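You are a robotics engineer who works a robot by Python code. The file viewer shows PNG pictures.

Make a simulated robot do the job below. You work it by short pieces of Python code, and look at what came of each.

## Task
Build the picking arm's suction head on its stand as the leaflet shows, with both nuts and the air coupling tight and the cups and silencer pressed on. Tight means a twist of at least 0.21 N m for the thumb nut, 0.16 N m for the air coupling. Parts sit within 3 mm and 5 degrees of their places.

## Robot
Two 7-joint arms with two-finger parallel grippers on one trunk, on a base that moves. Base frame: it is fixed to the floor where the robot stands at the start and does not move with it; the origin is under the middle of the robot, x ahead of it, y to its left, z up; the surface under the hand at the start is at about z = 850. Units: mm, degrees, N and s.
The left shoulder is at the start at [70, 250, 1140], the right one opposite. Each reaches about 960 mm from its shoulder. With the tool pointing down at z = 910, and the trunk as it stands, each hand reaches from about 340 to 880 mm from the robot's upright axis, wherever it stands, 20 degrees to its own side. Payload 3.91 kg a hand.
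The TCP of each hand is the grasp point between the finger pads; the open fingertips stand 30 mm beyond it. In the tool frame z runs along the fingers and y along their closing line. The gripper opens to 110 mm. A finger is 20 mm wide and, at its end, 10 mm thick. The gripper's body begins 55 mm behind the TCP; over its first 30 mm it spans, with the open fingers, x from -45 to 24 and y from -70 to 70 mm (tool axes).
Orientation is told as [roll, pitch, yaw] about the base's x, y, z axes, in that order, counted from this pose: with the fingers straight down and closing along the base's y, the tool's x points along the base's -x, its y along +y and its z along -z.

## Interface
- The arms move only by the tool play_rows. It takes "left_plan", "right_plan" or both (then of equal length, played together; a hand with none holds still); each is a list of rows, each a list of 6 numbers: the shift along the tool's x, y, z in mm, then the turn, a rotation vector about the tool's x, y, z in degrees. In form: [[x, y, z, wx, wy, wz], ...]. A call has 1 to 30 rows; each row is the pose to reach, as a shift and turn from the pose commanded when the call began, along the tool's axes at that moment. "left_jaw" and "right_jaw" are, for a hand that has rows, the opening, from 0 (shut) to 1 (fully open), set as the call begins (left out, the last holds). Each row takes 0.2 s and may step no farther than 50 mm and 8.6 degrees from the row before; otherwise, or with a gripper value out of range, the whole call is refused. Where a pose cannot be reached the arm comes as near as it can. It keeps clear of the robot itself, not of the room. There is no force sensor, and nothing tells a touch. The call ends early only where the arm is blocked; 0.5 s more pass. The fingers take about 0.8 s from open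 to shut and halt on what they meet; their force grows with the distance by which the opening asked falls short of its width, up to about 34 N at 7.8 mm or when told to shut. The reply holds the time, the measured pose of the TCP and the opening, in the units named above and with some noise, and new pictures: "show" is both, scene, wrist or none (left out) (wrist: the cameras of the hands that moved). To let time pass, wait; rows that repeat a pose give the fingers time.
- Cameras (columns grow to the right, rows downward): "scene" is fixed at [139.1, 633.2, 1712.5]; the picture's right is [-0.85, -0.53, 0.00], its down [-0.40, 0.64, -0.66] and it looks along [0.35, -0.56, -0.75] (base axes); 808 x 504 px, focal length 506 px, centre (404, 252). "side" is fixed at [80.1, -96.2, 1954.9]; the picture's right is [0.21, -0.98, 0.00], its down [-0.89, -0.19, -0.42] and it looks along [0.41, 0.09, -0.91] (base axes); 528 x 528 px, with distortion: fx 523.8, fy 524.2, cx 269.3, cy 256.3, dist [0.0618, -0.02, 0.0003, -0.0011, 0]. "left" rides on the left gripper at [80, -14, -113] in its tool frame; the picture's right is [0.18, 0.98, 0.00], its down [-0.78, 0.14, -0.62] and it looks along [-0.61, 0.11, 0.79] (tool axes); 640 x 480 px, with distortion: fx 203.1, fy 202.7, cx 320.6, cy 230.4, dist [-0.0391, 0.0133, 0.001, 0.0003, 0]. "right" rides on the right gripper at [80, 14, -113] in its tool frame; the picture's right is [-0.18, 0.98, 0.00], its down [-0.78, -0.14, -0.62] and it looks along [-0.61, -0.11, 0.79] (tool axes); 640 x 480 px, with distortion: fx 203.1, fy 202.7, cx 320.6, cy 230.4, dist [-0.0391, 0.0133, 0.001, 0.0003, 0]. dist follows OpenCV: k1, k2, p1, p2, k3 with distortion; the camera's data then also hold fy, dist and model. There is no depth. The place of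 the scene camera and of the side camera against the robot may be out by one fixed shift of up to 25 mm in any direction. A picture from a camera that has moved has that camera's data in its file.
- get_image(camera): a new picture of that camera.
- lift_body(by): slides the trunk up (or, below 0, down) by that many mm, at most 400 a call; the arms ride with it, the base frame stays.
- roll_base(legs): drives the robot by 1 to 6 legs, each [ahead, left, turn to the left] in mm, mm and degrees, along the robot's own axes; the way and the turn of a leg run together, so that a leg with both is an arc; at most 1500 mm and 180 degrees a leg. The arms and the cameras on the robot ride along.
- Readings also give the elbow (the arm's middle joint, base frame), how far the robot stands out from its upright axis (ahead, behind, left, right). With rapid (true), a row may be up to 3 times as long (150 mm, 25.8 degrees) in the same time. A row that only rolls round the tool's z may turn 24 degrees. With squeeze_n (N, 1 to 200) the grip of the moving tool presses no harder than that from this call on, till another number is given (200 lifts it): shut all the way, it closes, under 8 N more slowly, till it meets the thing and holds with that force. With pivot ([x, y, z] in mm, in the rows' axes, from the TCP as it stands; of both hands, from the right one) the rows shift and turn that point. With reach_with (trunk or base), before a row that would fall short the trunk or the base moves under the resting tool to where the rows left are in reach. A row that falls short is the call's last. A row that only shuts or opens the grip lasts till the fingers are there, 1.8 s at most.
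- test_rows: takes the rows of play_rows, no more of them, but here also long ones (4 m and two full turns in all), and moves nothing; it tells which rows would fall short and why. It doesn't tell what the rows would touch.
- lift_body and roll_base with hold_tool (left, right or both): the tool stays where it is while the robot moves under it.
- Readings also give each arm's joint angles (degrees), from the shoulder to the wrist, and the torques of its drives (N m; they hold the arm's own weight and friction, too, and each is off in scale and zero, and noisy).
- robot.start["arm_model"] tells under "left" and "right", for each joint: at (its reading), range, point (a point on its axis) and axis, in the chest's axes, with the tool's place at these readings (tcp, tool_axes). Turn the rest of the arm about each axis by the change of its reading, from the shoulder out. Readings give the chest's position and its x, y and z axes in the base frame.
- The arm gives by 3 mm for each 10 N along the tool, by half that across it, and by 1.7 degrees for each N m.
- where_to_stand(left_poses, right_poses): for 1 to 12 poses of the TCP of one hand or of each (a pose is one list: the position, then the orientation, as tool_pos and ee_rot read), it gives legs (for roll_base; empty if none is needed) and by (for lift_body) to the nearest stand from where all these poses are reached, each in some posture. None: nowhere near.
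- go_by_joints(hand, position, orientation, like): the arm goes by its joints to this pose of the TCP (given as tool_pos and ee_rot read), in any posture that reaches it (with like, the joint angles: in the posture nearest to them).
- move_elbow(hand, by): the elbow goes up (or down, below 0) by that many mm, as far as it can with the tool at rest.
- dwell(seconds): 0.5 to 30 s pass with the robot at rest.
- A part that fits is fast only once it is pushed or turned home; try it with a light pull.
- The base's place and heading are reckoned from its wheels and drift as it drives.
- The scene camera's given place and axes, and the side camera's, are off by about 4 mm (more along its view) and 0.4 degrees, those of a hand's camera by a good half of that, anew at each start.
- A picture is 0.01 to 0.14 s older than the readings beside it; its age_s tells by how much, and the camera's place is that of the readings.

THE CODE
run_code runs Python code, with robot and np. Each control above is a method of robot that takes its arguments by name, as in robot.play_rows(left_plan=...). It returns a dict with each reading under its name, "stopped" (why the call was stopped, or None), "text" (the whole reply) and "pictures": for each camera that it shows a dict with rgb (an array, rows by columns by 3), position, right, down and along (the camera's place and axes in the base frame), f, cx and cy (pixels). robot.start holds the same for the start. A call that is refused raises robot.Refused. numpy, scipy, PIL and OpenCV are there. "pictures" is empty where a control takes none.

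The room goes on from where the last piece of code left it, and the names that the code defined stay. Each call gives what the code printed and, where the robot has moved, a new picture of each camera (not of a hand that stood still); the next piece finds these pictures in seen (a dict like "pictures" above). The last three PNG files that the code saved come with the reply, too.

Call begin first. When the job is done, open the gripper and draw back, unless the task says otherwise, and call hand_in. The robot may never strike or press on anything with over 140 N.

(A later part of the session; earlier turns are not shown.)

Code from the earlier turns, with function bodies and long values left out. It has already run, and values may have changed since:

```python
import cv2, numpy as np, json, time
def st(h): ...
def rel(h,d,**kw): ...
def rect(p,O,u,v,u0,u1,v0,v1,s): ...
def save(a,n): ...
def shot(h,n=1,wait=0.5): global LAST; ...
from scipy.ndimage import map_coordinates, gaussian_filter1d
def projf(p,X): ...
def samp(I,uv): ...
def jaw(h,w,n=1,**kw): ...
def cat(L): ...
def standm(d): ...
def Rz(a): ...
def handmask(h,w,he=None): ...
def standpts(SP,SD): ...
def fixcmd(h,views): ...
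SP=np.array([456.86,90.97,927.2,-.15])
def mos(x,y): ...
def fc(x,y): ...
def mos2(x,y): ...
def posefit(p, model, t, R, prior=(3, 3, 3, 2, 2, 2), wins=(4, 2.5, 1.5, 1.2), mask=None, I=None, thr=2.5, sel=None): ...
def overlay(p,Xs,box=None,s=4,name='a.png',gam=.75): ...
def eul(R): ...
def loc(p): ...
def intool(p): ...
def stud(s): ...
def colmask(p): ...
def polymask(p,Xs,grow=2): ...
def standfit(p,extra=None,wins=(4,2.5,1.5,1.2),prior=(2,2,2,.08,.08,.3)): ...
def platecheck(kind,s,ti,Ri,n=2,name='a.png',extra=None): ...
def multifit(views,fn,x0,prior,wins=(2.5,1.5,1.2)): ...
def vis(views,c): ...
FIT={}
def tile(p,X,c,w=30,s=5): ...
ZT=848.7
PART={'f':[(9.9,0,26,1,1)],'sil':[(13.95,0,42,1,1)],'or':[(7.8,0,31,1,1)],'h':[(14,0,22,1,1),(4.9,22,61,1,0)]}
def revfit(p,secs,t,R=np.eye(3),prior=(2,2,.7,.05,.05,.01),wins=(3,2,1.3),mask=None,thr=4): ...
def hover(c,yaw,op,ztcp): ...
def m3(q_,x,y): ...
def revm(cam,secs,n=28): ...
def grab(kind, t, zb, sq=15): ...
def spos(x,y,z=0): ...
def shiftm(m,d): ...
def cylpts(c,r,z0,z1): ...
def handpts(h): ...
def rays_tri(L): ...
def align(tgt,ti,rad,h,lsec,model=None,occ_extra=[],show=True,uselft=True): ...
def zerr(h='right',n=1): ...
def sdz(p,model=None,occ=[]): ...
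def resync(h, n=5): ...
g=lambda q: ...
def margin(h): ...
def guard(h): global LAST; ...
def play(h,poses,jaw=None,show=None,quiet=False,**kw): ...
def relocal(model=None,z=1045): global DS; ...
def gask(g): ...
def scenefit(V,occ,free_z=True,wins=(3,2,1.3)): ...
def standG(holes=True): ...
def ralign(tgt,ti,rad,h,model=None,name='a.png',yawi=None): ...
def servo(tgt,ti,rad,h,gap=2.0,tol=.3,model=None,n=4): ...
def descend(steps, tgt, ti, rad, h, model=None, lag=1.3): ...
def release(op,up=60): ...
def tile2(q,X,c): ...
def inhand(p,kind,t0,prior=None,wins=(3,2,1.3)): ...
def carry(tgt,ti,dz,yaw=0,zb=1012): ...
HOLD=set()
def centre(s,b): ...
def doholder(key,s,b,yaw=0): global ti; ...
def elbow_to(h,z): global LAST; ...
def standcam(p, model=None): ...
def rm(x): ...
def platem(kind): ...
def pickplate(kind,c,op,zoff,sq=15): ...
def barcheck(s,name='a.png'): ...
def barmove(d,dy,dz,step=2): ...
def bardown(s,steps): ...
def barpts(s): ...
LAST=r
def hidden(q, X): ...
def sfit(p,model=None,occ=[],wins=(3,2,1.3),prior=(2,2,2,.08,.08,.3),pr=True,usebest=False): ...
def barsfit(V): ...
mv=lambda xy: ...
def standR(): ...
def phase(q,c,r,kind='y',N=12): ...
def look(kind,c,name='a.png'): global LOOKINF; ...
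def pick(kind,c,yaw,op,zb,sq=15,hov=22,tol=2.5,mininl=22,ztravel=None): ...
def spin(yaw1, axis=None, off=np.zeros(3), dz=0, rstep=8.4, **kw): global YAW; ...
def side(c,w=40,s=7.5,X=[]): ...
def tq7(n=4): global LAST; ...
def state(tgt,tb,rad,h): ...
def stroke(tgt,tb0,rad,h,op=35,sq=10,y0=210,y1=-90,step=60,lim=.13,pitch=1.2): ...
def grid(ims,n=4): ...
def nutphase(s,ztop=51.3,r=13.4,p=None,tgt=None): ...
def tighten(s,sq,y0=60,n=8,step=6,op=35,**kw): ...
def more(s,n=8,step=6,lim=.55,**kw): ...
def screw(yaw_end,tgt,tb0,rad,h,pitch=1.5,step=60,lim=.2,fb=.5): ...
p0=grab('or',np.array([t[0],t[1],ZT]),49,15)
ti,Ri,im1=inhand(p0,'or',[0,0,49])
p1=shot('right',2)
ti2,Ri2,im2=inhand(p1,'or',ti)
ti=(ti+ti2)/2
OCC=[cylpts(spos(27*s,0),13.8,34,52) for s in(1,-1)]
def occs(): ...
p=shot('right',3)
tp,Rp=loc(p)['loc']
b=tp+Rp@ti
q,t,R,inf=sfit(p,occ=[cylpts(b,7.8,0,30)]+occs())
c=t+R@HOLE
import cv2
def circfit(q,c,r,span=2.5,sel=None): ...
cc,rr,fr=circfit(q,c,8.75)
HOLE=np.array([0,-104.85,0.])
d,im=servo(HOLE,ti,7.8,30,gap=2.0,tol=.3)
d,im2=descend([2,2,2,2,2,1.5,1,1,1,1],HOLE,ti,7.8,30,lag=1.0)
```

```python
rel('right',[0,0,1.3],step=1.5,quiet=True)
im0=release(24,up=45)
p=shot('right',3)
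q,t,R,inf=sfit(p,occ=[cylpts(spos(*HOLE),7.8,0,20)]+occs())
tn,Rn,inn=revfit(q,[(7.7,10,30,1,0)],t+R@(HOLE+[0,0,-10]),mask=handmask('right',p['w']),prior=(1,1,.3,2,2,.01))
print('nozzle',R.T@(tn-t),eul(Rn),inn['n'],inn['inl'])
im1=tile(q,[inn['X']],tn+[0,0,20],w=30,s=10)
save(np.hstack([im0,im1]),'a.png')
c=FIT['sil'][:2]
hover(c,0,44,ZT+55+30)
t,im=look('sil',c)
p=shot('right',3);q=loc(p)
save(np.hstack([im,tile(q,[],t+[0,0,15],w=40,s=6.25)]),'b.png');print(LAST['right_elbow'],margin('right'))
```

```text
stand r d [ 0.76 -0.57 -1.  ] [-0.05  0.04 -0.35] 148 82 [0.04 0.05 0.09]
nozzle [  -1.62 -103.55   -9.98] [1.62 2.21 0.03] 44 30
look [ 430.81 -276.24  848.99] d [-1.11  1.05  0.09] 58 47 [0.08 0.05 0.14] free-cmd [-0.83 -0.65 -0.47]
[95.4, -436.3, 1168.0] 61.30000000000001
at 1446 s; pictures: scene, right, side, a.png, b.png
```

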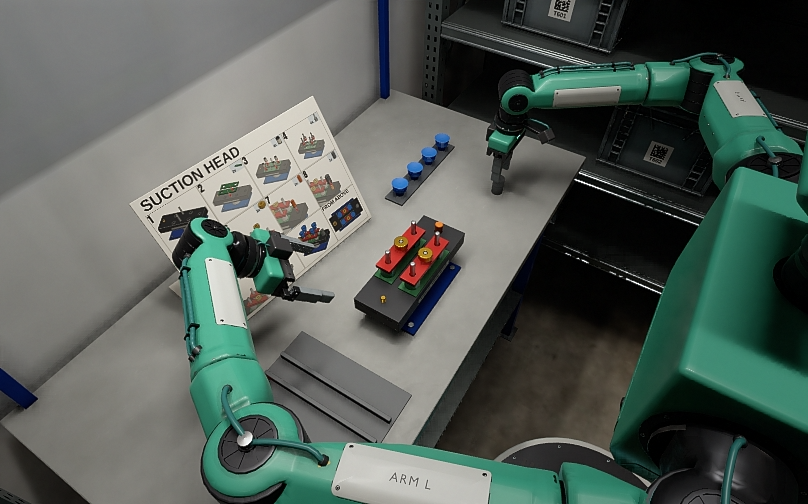

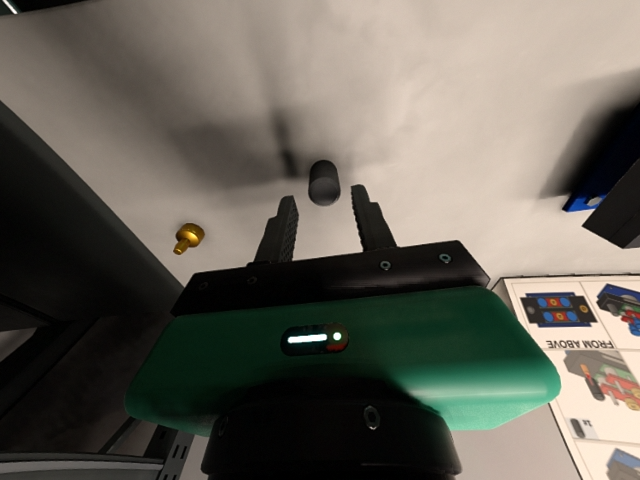

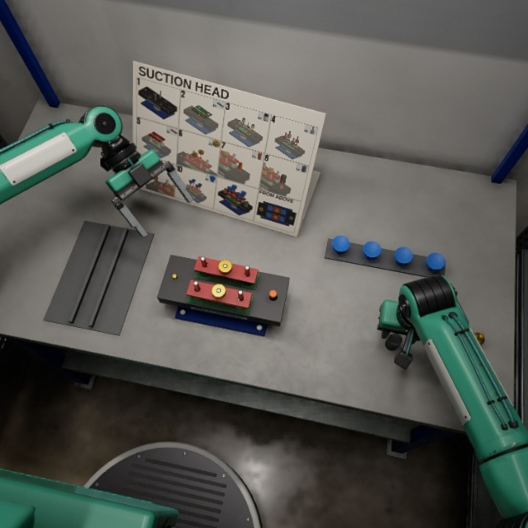

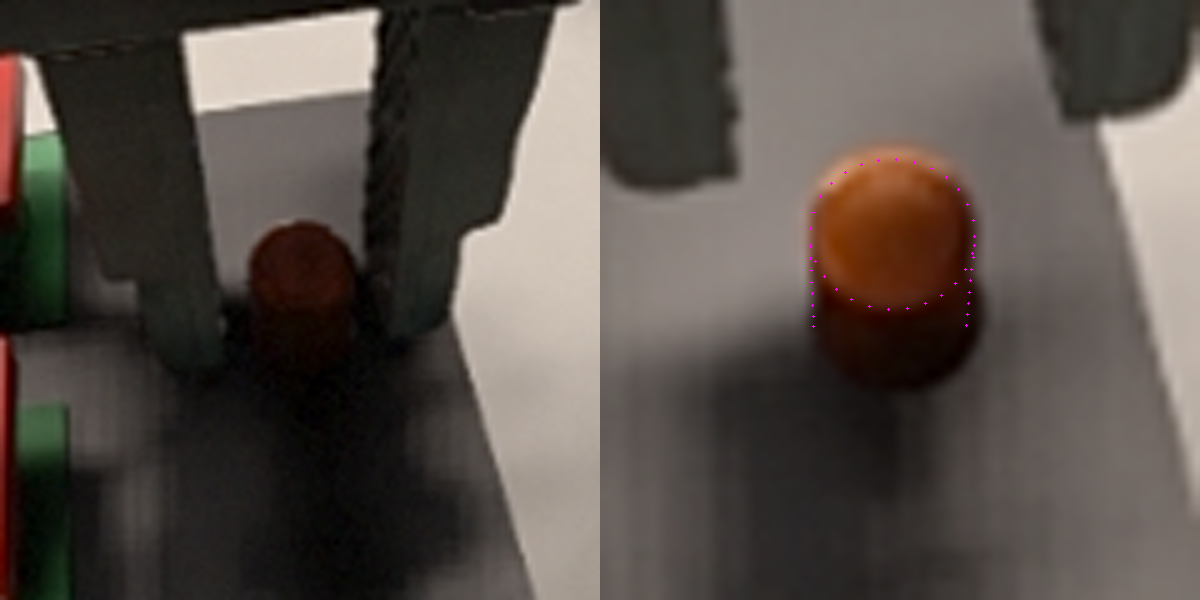

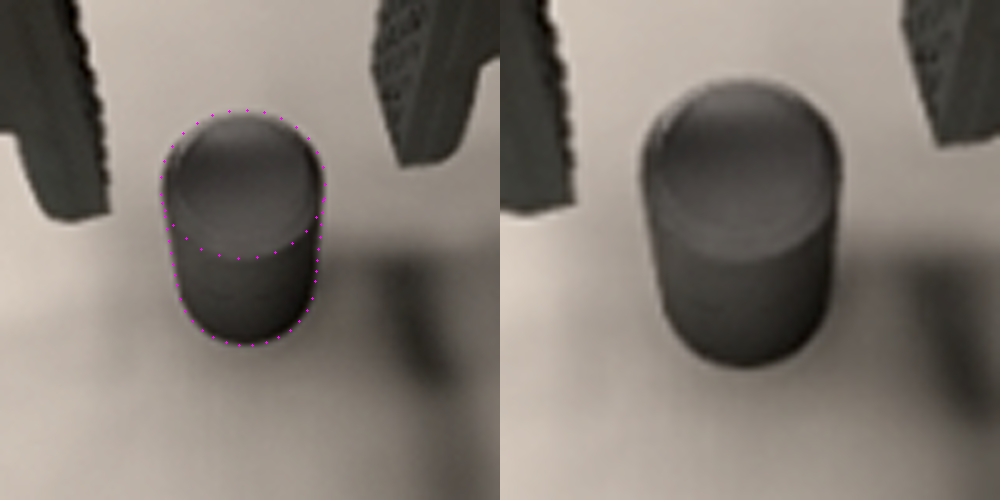

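```python
p0=grab('sil',np.array([t[0],t[1],ZT]),52,200)
ti,Ri,im1=inhand(p0,'sil',[0,0,52])
rel('right',[0,0,40],step=12,quiet=True)
p1=shot('right',2);ti2,Ri2,im2=inhand(p1,'sil',ti)
save(np.hstack([im,im1,im2]),'c.png')
ti=(ti+ti2)/2
carry(spos(*HOLE),ti,75,yaw=0);YAW=0
p=shot('right',3);tp,Rp=loc(p)['loc'];b=tp+Rp@ti
q,t,R,inf=sfit(p,occ=[cylpts(b,14,0,42),cylpts(spos(*HOLE),7.8,0,20)]+occs())
c=t+R@(HOLE+[0,0,20])
im=np.asarray(rect(q,c+[20,20,0],np.array([0,-1.,0]),np.array([-1.,0,0]),0,40,0,40,15)).copy()
cv2.circle(im,(300,300),int(7.7*15),(255,0,255),1)
cc,rr,fr=circfit(q,c,7.5,span=1.8);print(R.T@(cc-t),rr,fr)
save(np.hstack([im,tile(q,[inf['X']],b,w=60,s=5),side(b,w=40,s=7.5)]),'a.png')
```

```text
r t 1449.1 pos [ 430.4 -277.9  902.1] rpy [-0.1 -0.2  0. ] err [-0.41 -1.66  1.4 ] [-0.1 -0.2 -0. ] w 27.0
inhand [ 0.26  0.1  52.14] [ 0.17 -1.14 -0.  ] 54 37 [0.09 0.07 0.14] w 27.0
inhand [ 0.22  0.16 52.27] [ 0.41 -0.78 -0.  ] 51 31 [0.09 0.07 0.14] w 27.0
  stand r d [0.17 0.69 1.83] [ 0.18  0.06 -0.18] 143 80 [0.04 0.05 0.13]
[  -0.36 -104.43   20.  ] 8.138757231756307 0.5888888888888889
at 1462 s; pictures: scene, right, side, c.png, a.png
```

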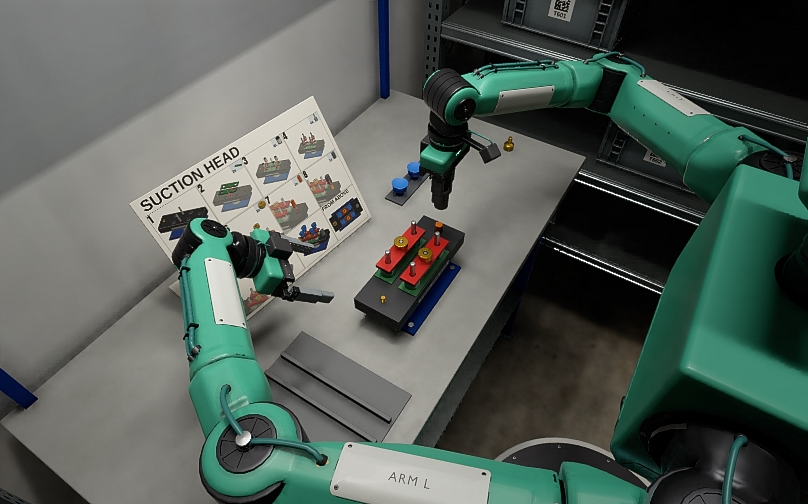

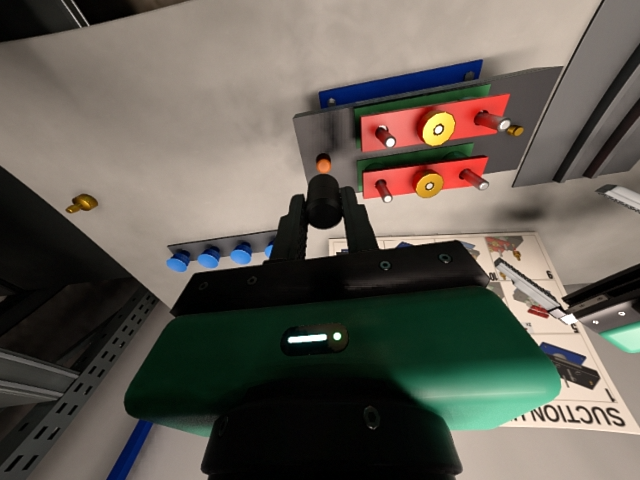

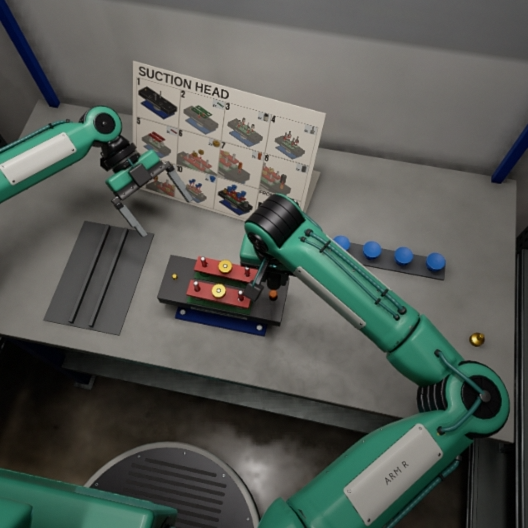

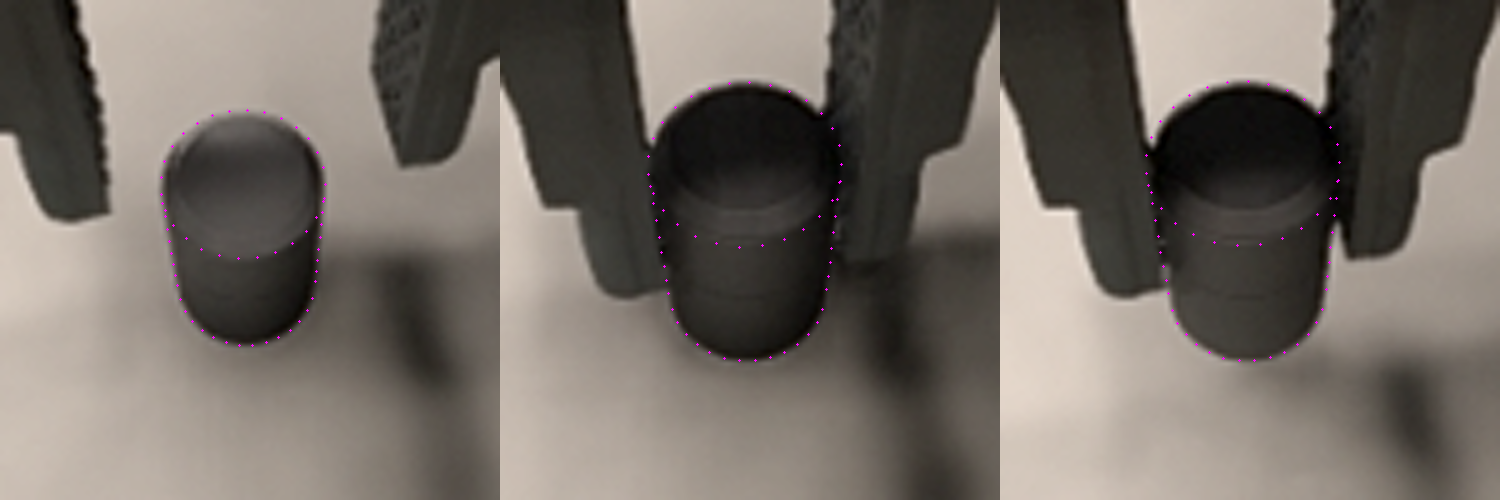

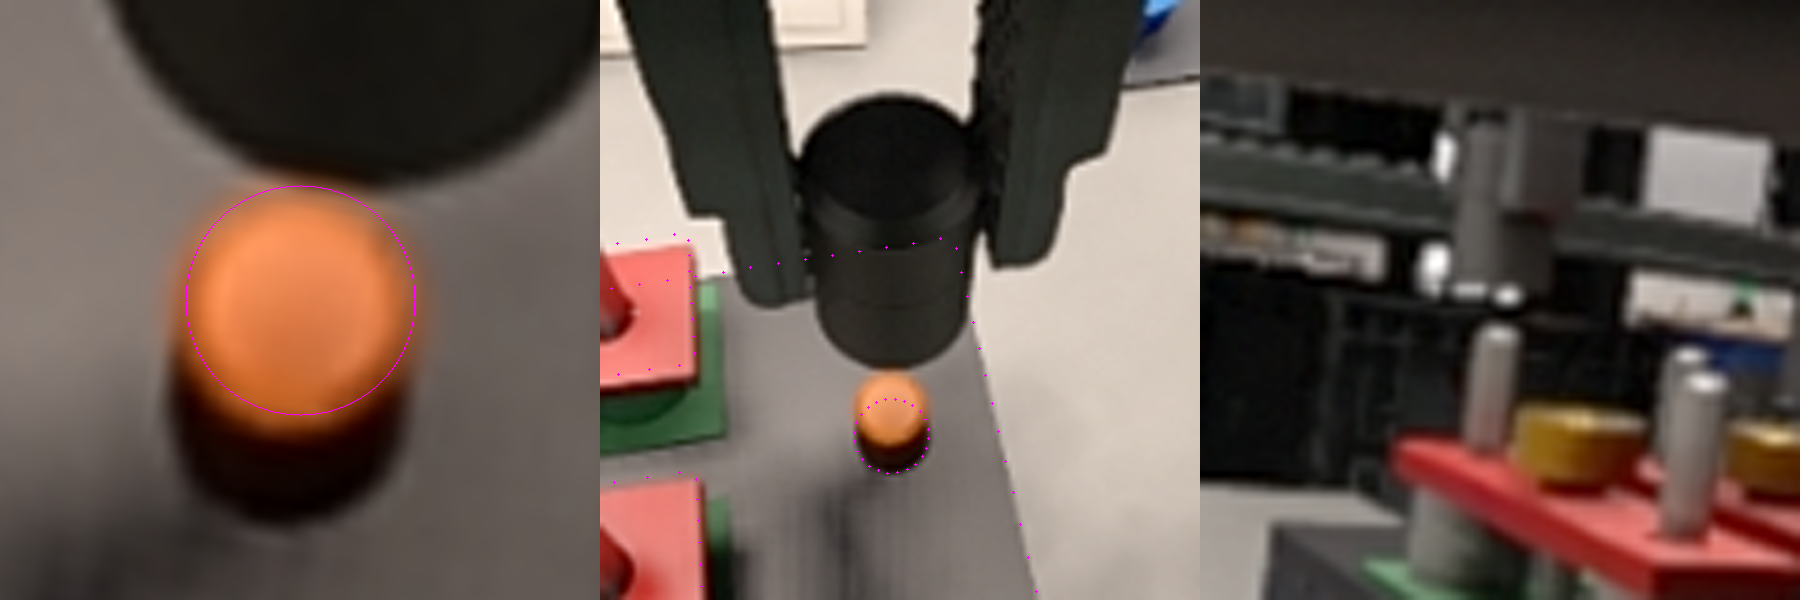

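```python
NZ=np.array([-0.05,-104.7,20.])
OCC.append(cylpts(spos(*HOLE),7.8,0,20))
rel('right',[0,0,-47],step=10,quiet=True)
d,im=servo(NZ,ti,14,42,gap=2.0,tol=.3)
d,im2=descend([2,2,2,2,2,2,2,2,2,1.5,1.5,1,1],NZ,ti,14,42,lag=1.2)
save(np.hstack([im,im2]),'a.png');st('right')
```

```text
stand r d [0.56 0.19 0.55] [-0.08 -0.01 -0.24] 138 83 [0.03 0.05 0.09]
  move [ 0.44  0.43 -7.3 ]
  stand r d [0.41 0.18 0.11] [-0.09  0.03 -0.34] 139 84 [0.04 0.05 0.09]
  move [-0.18  0.06 -2.42]
  stand r d [0.41 0.26 0.06] [-0.07  0.04 -0.32] 140 86 [0.03 0.05 0.09]
  move [-0.15  0.13 -2.52]
  stand r d [ 0.71  0.5  -0.22] [-0.08  0.03 -0.32] 136 82 [0.03 0.05 0.09]
  move [ 0.16  0.34 -0.77]
     depth -0.77 lag 0.26 tq [21.18, 0.95, 10.22, 0.92, 0.41, -0.15, 0.02]
  stand r d [ 0.43  0.26 -0.05] [-0.1   0.05 -0.31] 137 82 [0.03 0.05 0.09]
  move [-0.14  0.12  1.44]
     depth 1.44 lag 0.05 tq [21.16, 0.48, 9.64, 0.79, 0.51, -0.1, -0.01]
  stand r d [ 0.1  -0.11 -0.08] [-0.11  0.04 -0.27] 140 79 [0.03 0.05 0.09]
  move [-0.41 -0.22  3.42]
     depth 3.42 lag 0.06 tq [21.02, 0.79, 9.95, 0.52, 0.45, -0.17, 0.0]
  stand r d [0.62 0.16 0.17] [-0.08 -0.01 -0.29] 135 78 [0.04 0.05 0.09]
  move [0.08 0.03 5.61]
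     depth 5.61 lag -0.13 tq [21.47, 0.07, 10.15, 1.47, 0.49, -0.14, 0.06]
  stand r d [0.99 0.34 0.32] [-0.04  0.04 -0.32] 129 66 [0.03 0.05 0.09]
  move [0.39 0.17 7.7 ]
     depth 7.7 lag -0.21 tq [21.67, 0.95, 10.15, 0.99, 0.53, -0.02, 0.02]
  stand r d [0.72 0.2  0.63] [-0.1   0.06 -0.4 ] 131 66 [0.04 0.05 0.08]
  move [ 0.01  0.05 10.11]
     depth 10.11 lag -0.63 tq [21.35, 0.51, 10.05, 1.05, 0.35, -0.09, 0.0]
  stand r d [0.38 0.65 0.16] [-0.09  0.09 -0.29] 129 70 [0.03 0.05 0.08]
  move [-0.18  0.46 11.62]
     depth 11.62 lag -0.13 tq [20.64, 1.76, 10.7, 1.16, 0.41, 0.03, -0.03]
  stand r d [0.58 0.5  0.42] [-0.06  0.05 -0.37] 133 63 [0.04 0.05 0.08]
  move [-0.13  0.36 13.82]
     depth 13.82 lag -0.34 tq [21.08, 1.17, 10.3, 1.07, 0.44, -0.04, 0.04]
  stand r d [0.34 0.37 0.61] [-0.1   0.05 -0.37] 129 66 [0.04 0.05 0.08]
  move [-0.33  0.24 16.09]
     depth 16.09 lag -0.61 tq [21.55, 0.35, 9.77, 0.96, 0.39, -0.12, -0.05]
  stand r d [0.57 0.49 0.15] [-0.08  0.12 -0.36] 129 71 [0.03 0.05 0.07]
  move [-0.07  0.35 17.09]
     depth 17.09 lag -0.11 tq [21.39, 1.18, 10.31, 1.79, 0.45, 0.0, 0.05]
  stand r d [ 0.11  0.09 -0.36] [-0.04  0.09 -0.33] 130 72 [0.04 0.05 0.08]
  move [-0.51 -0.06 18.02]
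     depth 18.02 lag 0.46 tq [20.92, 0.85, 9.94, 0.79, 0.5, -0.06, -0.01]
  stand r d [ 0.41  0.22 -0.3 ] [-0.08  0.1  -0.39] 130 67 [0.03 0.05 0.07]
  move [-0.31  0.1  19.14]
     depth 19.14 lag 0.34 tq [21.01, 1.36, 9.92, 1.51, 0.37, -0.04, 0.02]
  stand r d [ 0.62  0.31 -1.25] [-0.06  0.14 -0.4 ] 130 70 [0.04 0.05 0.07]
  move [-0.17  0.25 19.16]
     depth 19.16 lag 1.32 tq [19.65, 0.9, 9.12, 0.85, 0.58, -0.13, -0.04]
r t 1480.4 pos [455.6 -16.  979.7] rpy [-0.2 -0.3  0. ] err [-0.96 -1.07  1.79] [-0.2 -0.3 -0. ] w 27.0
at 1480 s; pictures: scene, right, side, a.png
```

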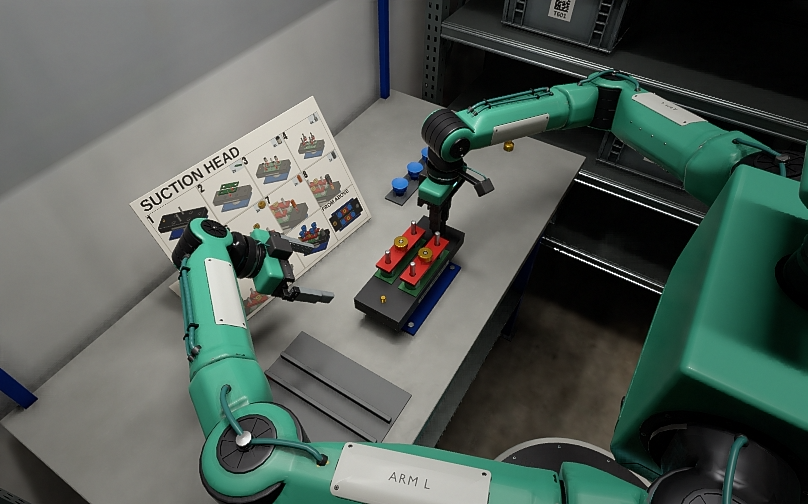

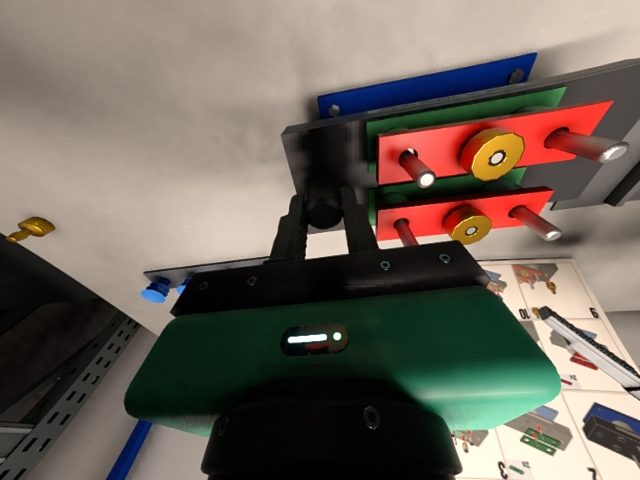

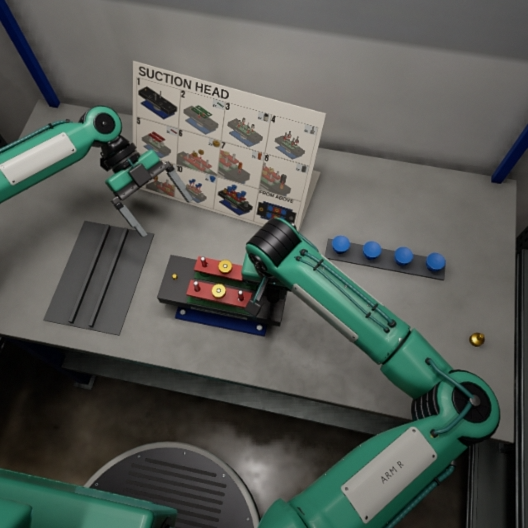

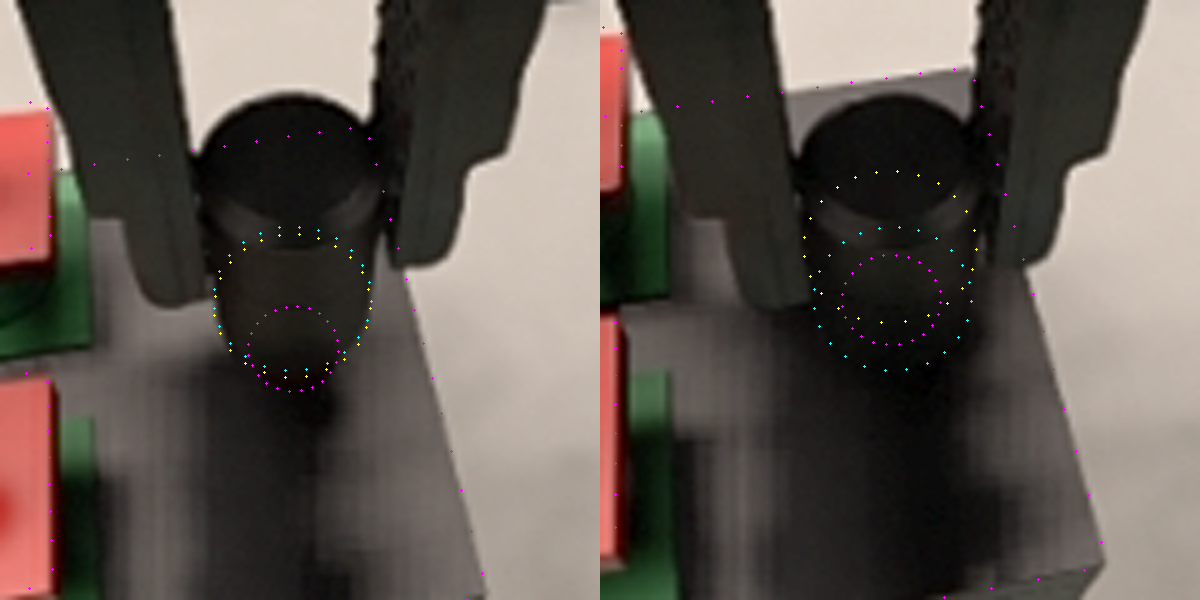

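```python
def pstate(tgt,ti,rad,h,model=None,w=40,s=5):
    p=shot('right',2);tp,Rp=loc(p)['loc'];b=tp+Rp@ti
    q,t,R,inf=sfit(p,model,occ=[cylpts(b,rad,0,h)]+occs(),pr=False,wins=(5,3,2,1.3),prior=(2,2,6,.08,.08,.3)) if abs(PZ[0])<1e9 else None
    return q,t,R,inf
def press(steps,tgt,ti,rad,h,model=None,maxlag=9,w=40,s=4):
    # steps: + is down. The stand's apparent sinking (in the commanded frame) tells the push.
    global SP
    ims=[];SP0=SP.copy();lag=PZ[0]
    try:
        for dz in steps:
            rel('right',[0,0,-dz],step=1.0,quiet=True,tol=25)
            p=shot('right',2);tp,Rp=loc(p)['loc'];b=tp+Rp@ti
            guess=-(p['free'][0]-p['cmd'][0])[2]
            SP[2]=SP0[2]+guess
            q,t,R,inf=sfit(p,model,occ=[cylpts(b,rad,0,h)]+[o+[0,0,guess] for o in occs()],pr=False)
            SP[2]=SP0[2]
            d=t+R@tgt-b;lag=SP0[2]-t[2];PZ[0]=lag
            print('step',dz,'depth',d,'push mm',round(lag,2),'inl',inf['inl'],'w',p['w'],'tq',LAST['right_joint torques'][:4])
            ims.append(tile(intool(p),[],ti-[0,0,h/2],w=w,s=s))
            if lag>maxlag: break
    finally: SP[:]=SP0
    return d,ims
PZ=[0]
d,ims=press([1.5,1.5,1.5,1.5,1],NZ,ti,14,42)
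save(grid(ims,5),'a.png');st('right')
```

```text
step 1.5 depth [-0.25  0.21 19.26] push mm 2.58 inl 70 w 27.0 tq [18.8, 0.35, 7.66, 0.38]
step 1.5 depth [-0.17  0.22 19.26] push mm 4.1 inl 73 w 27.0 tq [16.64, 0.58, 6.55, 0.99]
step 1.5 depth [-0.09  0.25 19.3 ] push mm 5.5 inl 76 w 27.0 tq [15.12, 0.34, 4.36, 0.76]
step 1.5 depth [-0.14  0.23 19.26] push mm 7.01 inl 73 w 27.0 tq [14.34, 0.4, 3.96, 0.33]
step 1 depth [-0.21  0.18 19.3 ] push mm 7.97 inl 70 w 27.0 tq [12.81, -0.37, 2.89, 0.51]
r t 1485.3 pos [455.5 -16.  979.7] rpy [-0.1 -0.3  0. ] err [-1.06 -1.07  8.79] [-0.1 -0.3 -0. ] w 27.0
at 1485 s; pictures: scene, side, a.png
```

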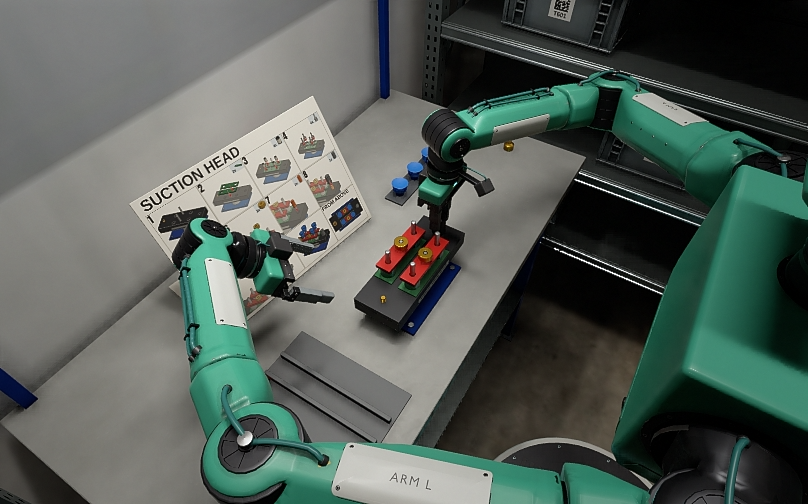

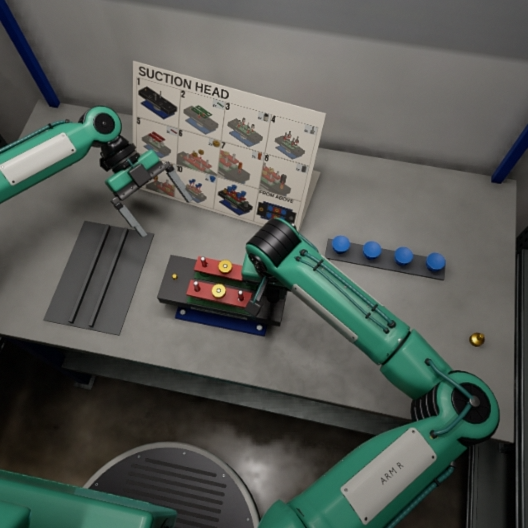

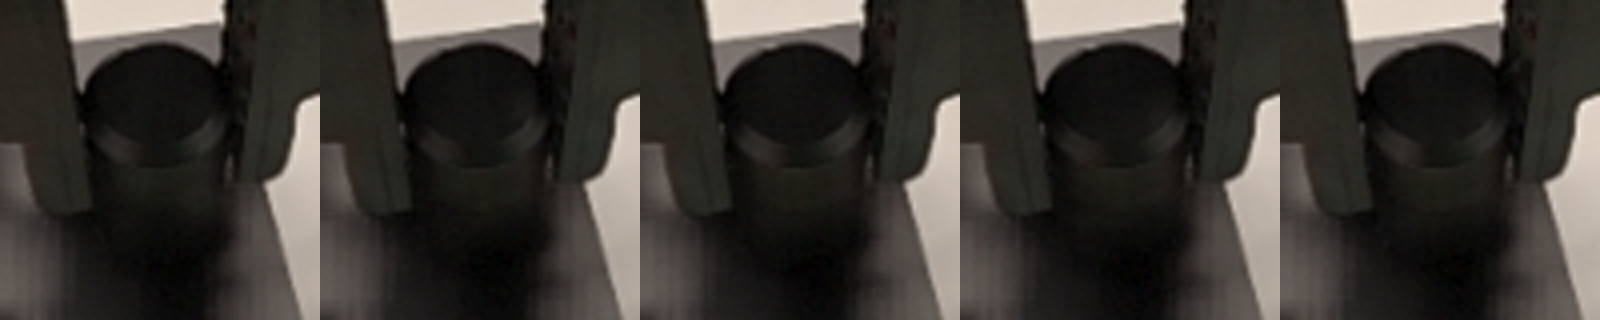

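```python
d,ims=press([-4,-3,-1,-1,-1],NZ,ti,14,42)
save(grid(ims,5),'a.png');st('right')
```

```text
step -4 depth [-0.19  0.22 19.28] push mm 4.01 inl 71 w 27.0 tq [15.97, 0.78, 5.96, 1.16]
step -3 depth [-0.23  0.18 19.3 ] push mm 0.97 inl 70 w 27.0 tq [19.35, 0.43, 8.56, 0.77]
step -1 depth [-0.24  0.22 19.24] push mm 0.02 inl 71 w 27.0 tq [21.08, 2.02, 10.69, 0.38]
step -1 depth [-0.22  0.21 19.21] push mm -0.94 inl 72 w 27.0 tq [23.44, 0.81, 11.85, 0.15]
step -1 depth [-0.06  0.26 19.19] push mm -1.87 inl 73 w 27.0 tq [24.02, 1.46, 13.07, 1.45]
r t 1491.1 pos [455.6 -16.  979.7] rpy [-0.2 -0.3  0. ] err [-0.96 -1.07 -1.21] [-0.2 -0.3 -0. ] w 27.0
at 1491 s; pictures: scene, side, a.png
```

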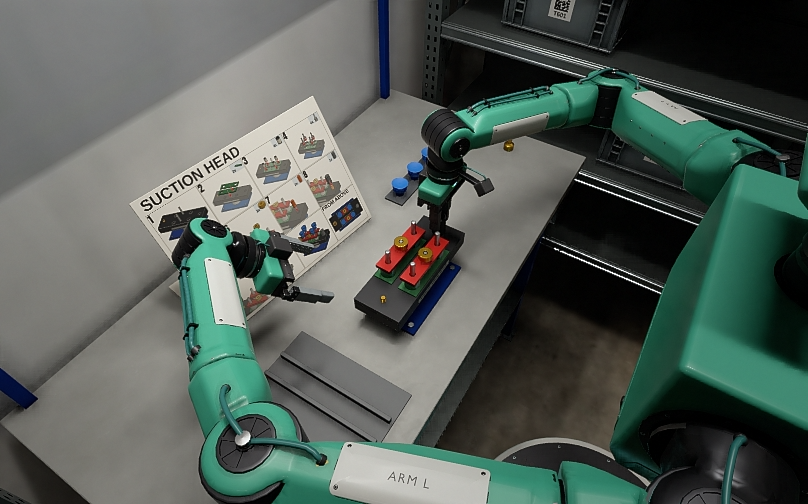

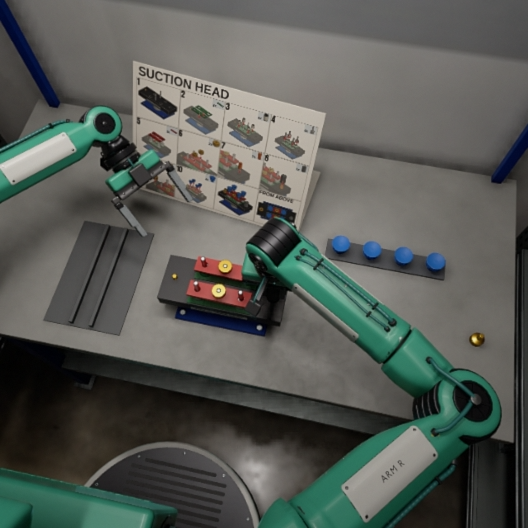

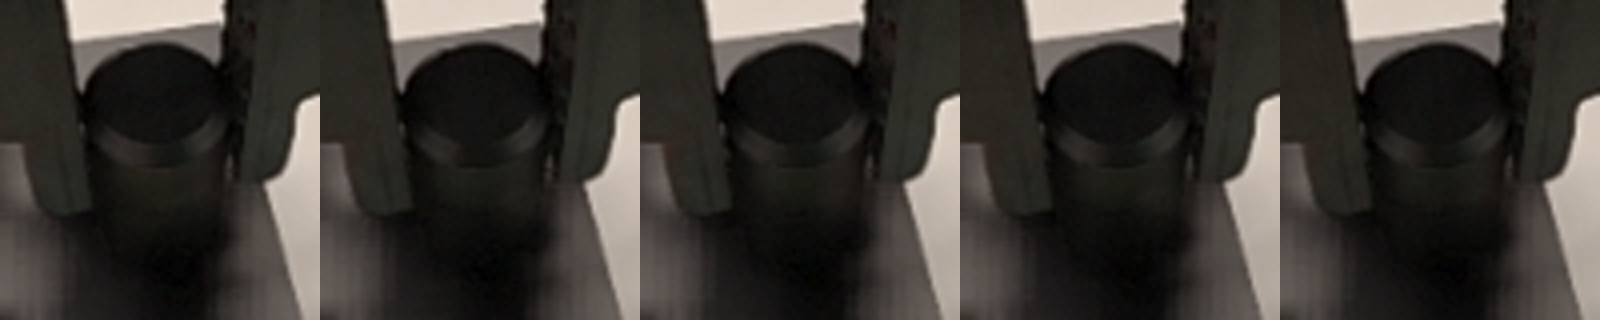

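```python
d,ims=press([-1,3,3,-3.2],NZ,ti,14,42)
if d[2]>18.8:
    im0=release(36,up=60)
    p=shot('right',3)
    q,t,R,inf=sfit(p,occ=[cylpts(spos(*HOLE),14,0,42)]+occs())
    tn,Rn,inn=revfit(q,PART['sil'],t+R@(HOLE+[0,0,.5]),mask=handmask('right',p['w']),prior=(1,1,1,1,1,.01))
    print('sil',R.T@(tn-t),eul(Rn),inn['n'],inn['inl'])
    im1=tile(q,[inn['X']],tn+[0,0,20],w=40,s=7.5)
    save(np.hstack([im0,im1]),'a.png')
```

```text
step -1 depth [-0.43  0.1  17.55] push mm -1.13 inl 74 w 27.0 tq [21.64, 1.29, 9.84, 1.09]
step 3 depth [-0.36  0.15 19.26] push mm 0.1 inl 71 w 27.0 tq [20.28, -0.23, 9.12, 0.83]
step 3 depth [-0.41  0.13 19.34] push mm 2.96 inl 72 w 27.0 tq [17.13, -0.19, 6.53, 1.07]
step -3.2 depth [-0.36  0.1  19.24] push mm -0.18 inl 70 w 27.0 tq [19.9, 1.14, 9.05, 1.75]
  stand r d [0.24 0.86 0.76] [ 0.15  0.02 -0.22] 150 95 [0.04 0.05 0.1 ]
sil [   0.45 -104.85   -0.69] [ 0.02 -0.14 -0.  ] 55 43
at 1501 s; pictures: scene, right, side, a.png
```

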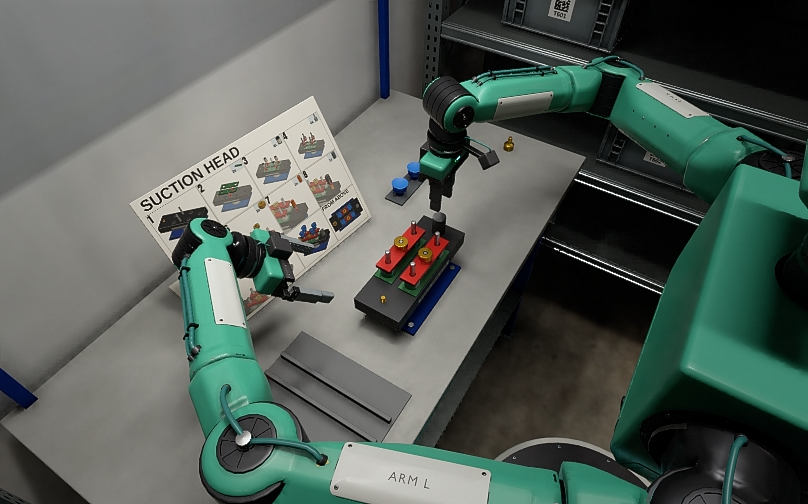

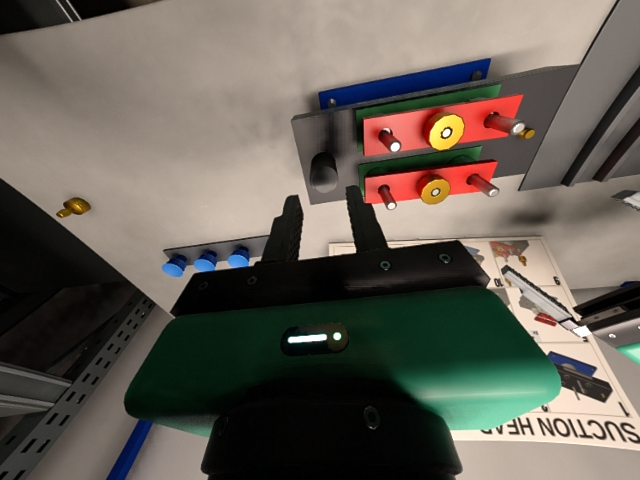

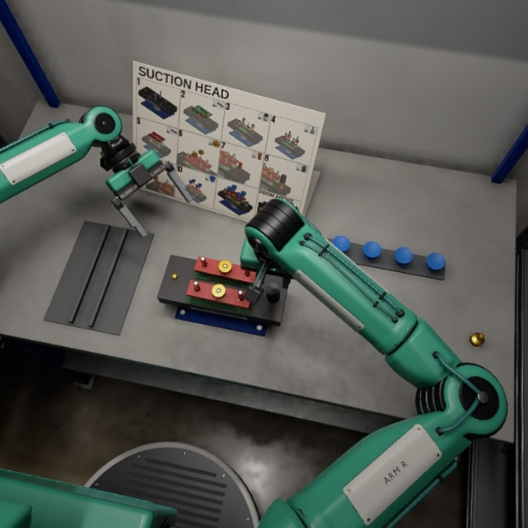

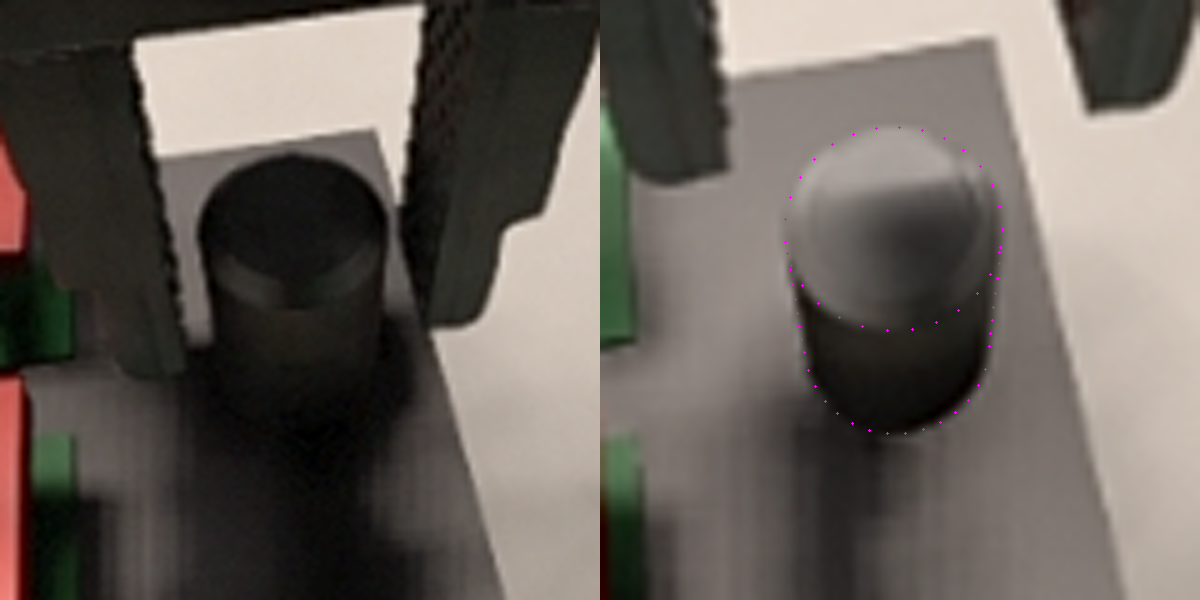

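```python
rel('right',[0,0,-45],step=12,quiet=True);rel('right',[0,0,-15],step=5,quiet=True)
d,im=ralign(NZ,ti,14,42)
rel('right',[d[0]*.8,d[1]*.8,0],quiet=True)
jaw('right',0,squeeze_n=200,quiet=True)
d,ims=press([0,-1,-.7,1.7],NZ,ti,14,42)
print('--- now press')
d,ims2=press([3,3,2,-4,-4,-1,-.6,1.6],NZ,ti,14,42)
save(grid(ims+ims2,6),'a.png');st('right')
```

```text
stand r d [0.45 0.94 0.28] [-0.01  0.09 -0.38] 124 70 [0.03 0.04 0.07]
  move [-0.28  0.75 19.41]
step 0 depth [-0.04 -0.4  19.63] push mm -0.48 inl 74 w 26.8 tq [21.76, 0.95, 9.92, 1.0]
step -1 depth [ 0.28 -0.22 18.6 ] push mm -0.46 inl 75 w 26.8 tq [20.71, 0.96, 9.16, 1.14]
step -0.7 depth [ 0.35 -0.25 18.58] push mm -1.16 inl 70 w 26.8 tq [21.23, 0.2, 10.23, 1.6]
step 1.7 depth [ 0.1   0.17 19.61] push mm -0.45 inl 69 w 26.8 tq [20.65, 0.36, 9.8, 1.42]
--- now press
step 3 depth [ 0.07  0.17 19.62] push mm 2.54 inl 71 w 26.8 tq [18.02, -0.37, 8.09, 0.89]
step 3 depth [ 0.07  0.16 19.6 ] push mm 5.53 inl 74 w 26.8 tq [15.28, -0.53, 5.45, -0.29]
step 2 depth [ 0.06  0.08 19.67] push mm 7.51 inl 72 w 26.8 tq [13.78, -0.9, 3.47, 0.6]
step -4 depth [ 0.06  0.09 19.64] push mm 3.51 inl 72 w 26.8 tq [17.59, -0.19, 7.55, 0.37]
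step -4 depth [ 0.01  0.08 19.66] push mm -0.5 inl 69 w 26.8 tq [22.26, -0.15, 10.86, 0.68]
step -1 depth [ 0.03  0.1  19.61] push mm -1.46 inl 71 w 26.8 tq [22.76, -0.1, 11.27, 1.29]
step -0.6 depth [ 0.08  0.09 19.64] push mm -2.1 inl 71 w 26.8 tq [22.66, 0.23, 11.84, 1.2]
step 1.6 depth [ 0.06  0.09 19.6 ] push mm -0.46 inl 69 w 26.8 tq [21.39, 0.3, 10.58, 1.19]
r t 1518.3 pos [456.2 -14.3 978.8] rpy [ 0.  -0.1  0.2] err [-0.14  0.03 -0.31] [ 0.  -0.1  0.2] w 26.8
at 1518 s; pictures: scene, right, side, a.png
```

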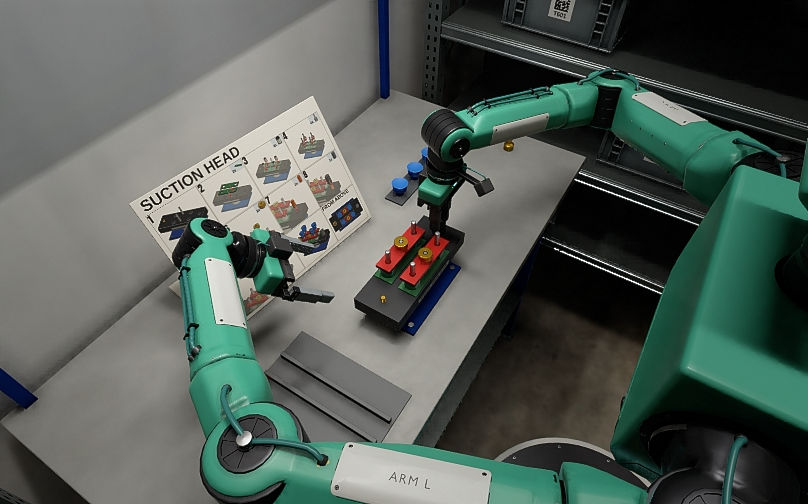

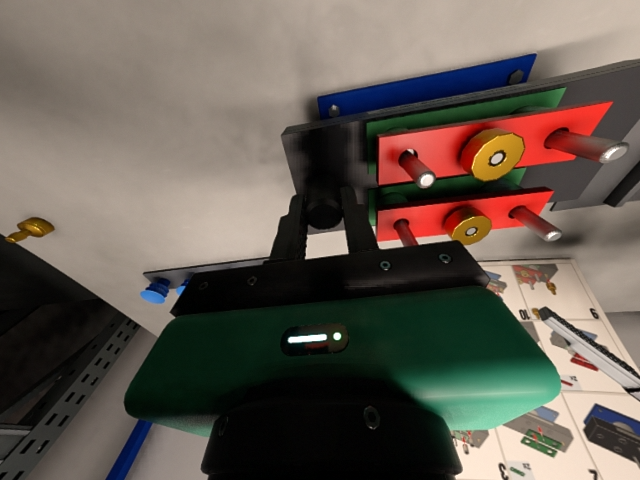

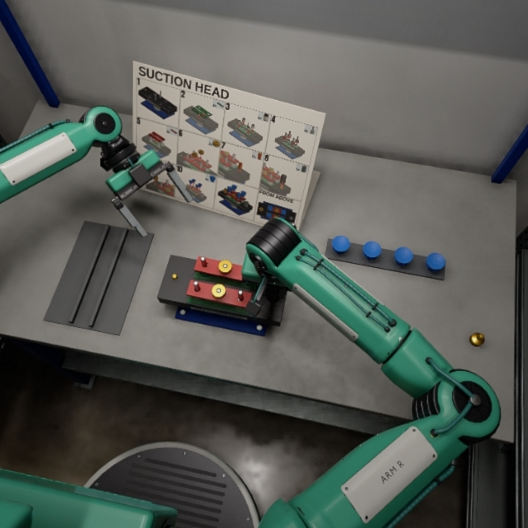

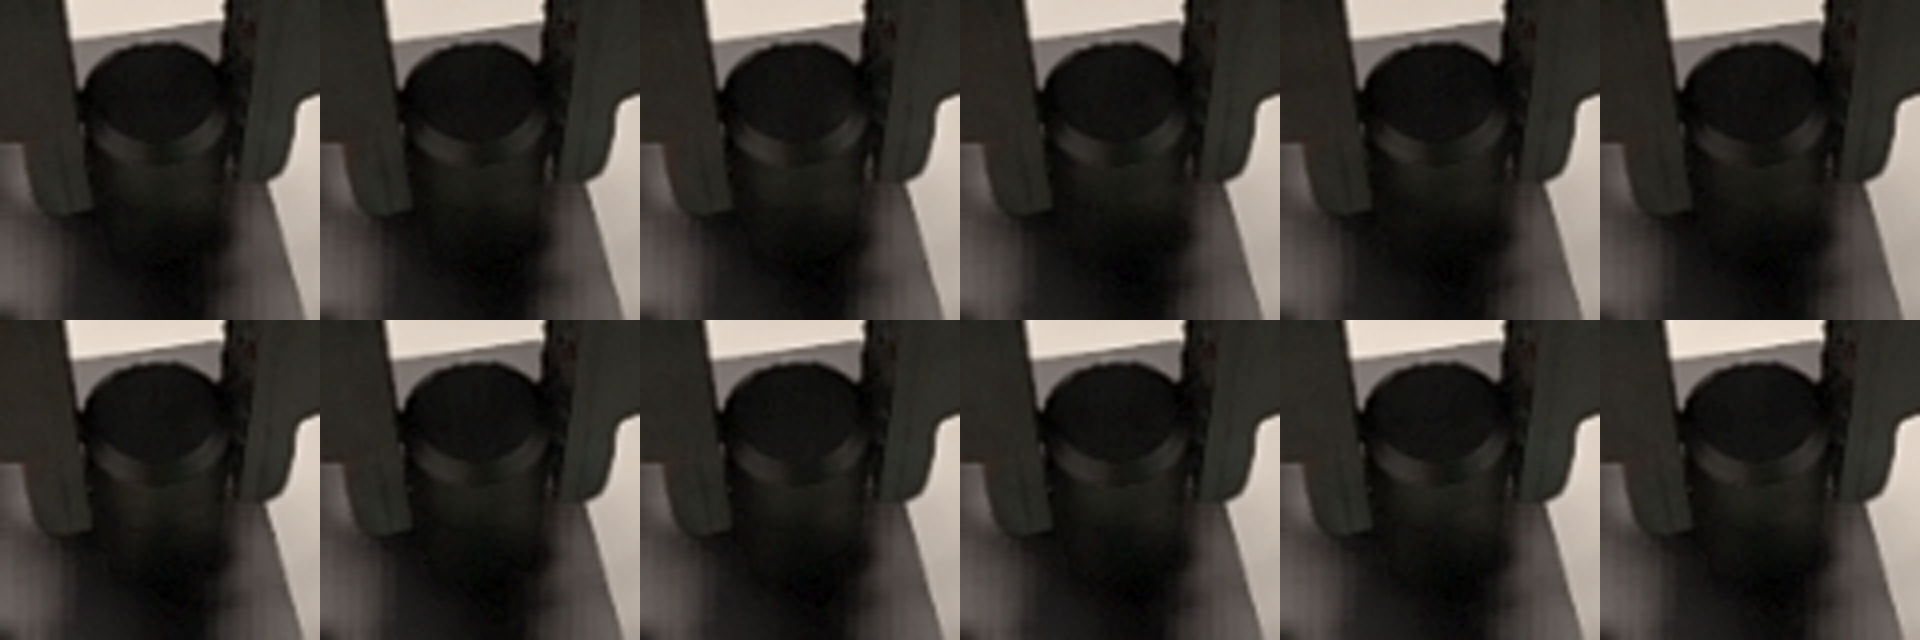

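```python
d,ims=press([4,3,2,-4,-4.3],NZ,ti,14,42,maxlag=11)
jaw('right',36,quiet=True)
print('--- open fingers')
d,ims2=press([0,-.7,-1,-.6,-1,-1,3,-1,-.6,-.6],NZ,ti,14,42)
st('right')
```

```text
step 4 depth [ 0.07  0.09 19.62] push mm 3.53 inl 71 w 26.8 tq [18.08, -0.15, 7.62, 0.37]
step 3 depth [ 0.09  0.08 19.66] push mm 6.48 inl 74 w 26.8 tq [15.02, -0.9, 5.19, -0.09]
step 2 depth [ 0.04  0.08 19.62] push mm 8.52 inl 71 w 26.8 tq [12.68, -0.65, 3.53, 0.22]
step -4 depth [ 0.03  0.09 19.63] push mm 4.53 inl 70 w 26.8 tq [16.76, -0.27, 6.84, 0.16]
step -4.3 depth [ 0.1   0.1  19.56] push mm 0.31 inl 71 w 26.8 tq [21.07, 0.48, 10.36, 0.49]
--- open fingers
step 0 depth [-0.32 -0.32 20.31] push mm -0.39 inl 66 w 35.8 tq [21.02, 1.25, 9.7, 1.31]
step -0.7 depth [-0.93 -0.72 19.28] push mm -0.1 inl 70 w 35.8 tq [21.15, 0.28, 9.71, 0.9]
step -1 depth [-0.44 -0.66 18.17] push mm 0.0 inl 68 w 35.8 tq [20.74, 0.79, 9.77, 1.16]
step -0.6 depth [-0.41 -0.71 18.16] push mm -0.59 inl 67 w 35.8 tq [21.32, 0.72, 9.96, 0.86]
step -1 depth [-0.12 -0.57 16.97] push mm -0.48 inl 73 w 35.8 tq [20.63, 0.96, 9.66, 1.26]
step -1 depth [ 0.12 -0.35 16.02] push mm -0.45 inl 68 w 35.8 tq [21.16, 0.83, 10.54, 1.07]
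step 3 depth [-0.07 -0.61 18.26] push mm 0.27 inl 65 w 35.8 tq [21.35, 0.36, 10.06, 1.1]
step -1 depth [-0.05 -0.68 18.02] push mm -0.53 inl 66 w 35.8 tq [21.53, 0.85, 9.92, 1.22]
step -0.6 depth [ 0.2  -0.52 17.03] push mm -0.14 inl 68 w 35.8 tq [21.27, 0.92, 9.56, 1.37]
step -0.6 depth [ 0.25 -0.53 17.04] push mm -0.74 inl 68 w 35.8 tq [21.28, 0.9, 9.71, 1.22]
r t 1535.6 pos [457.  -15.  981.8] rpy [ 0.  -0.1  0.2] err [ 0.66 -0.67 -0.11] [ 0.  -0.1  0.2] w 35.8
at 1536 s; pictures: scene, right, side
```

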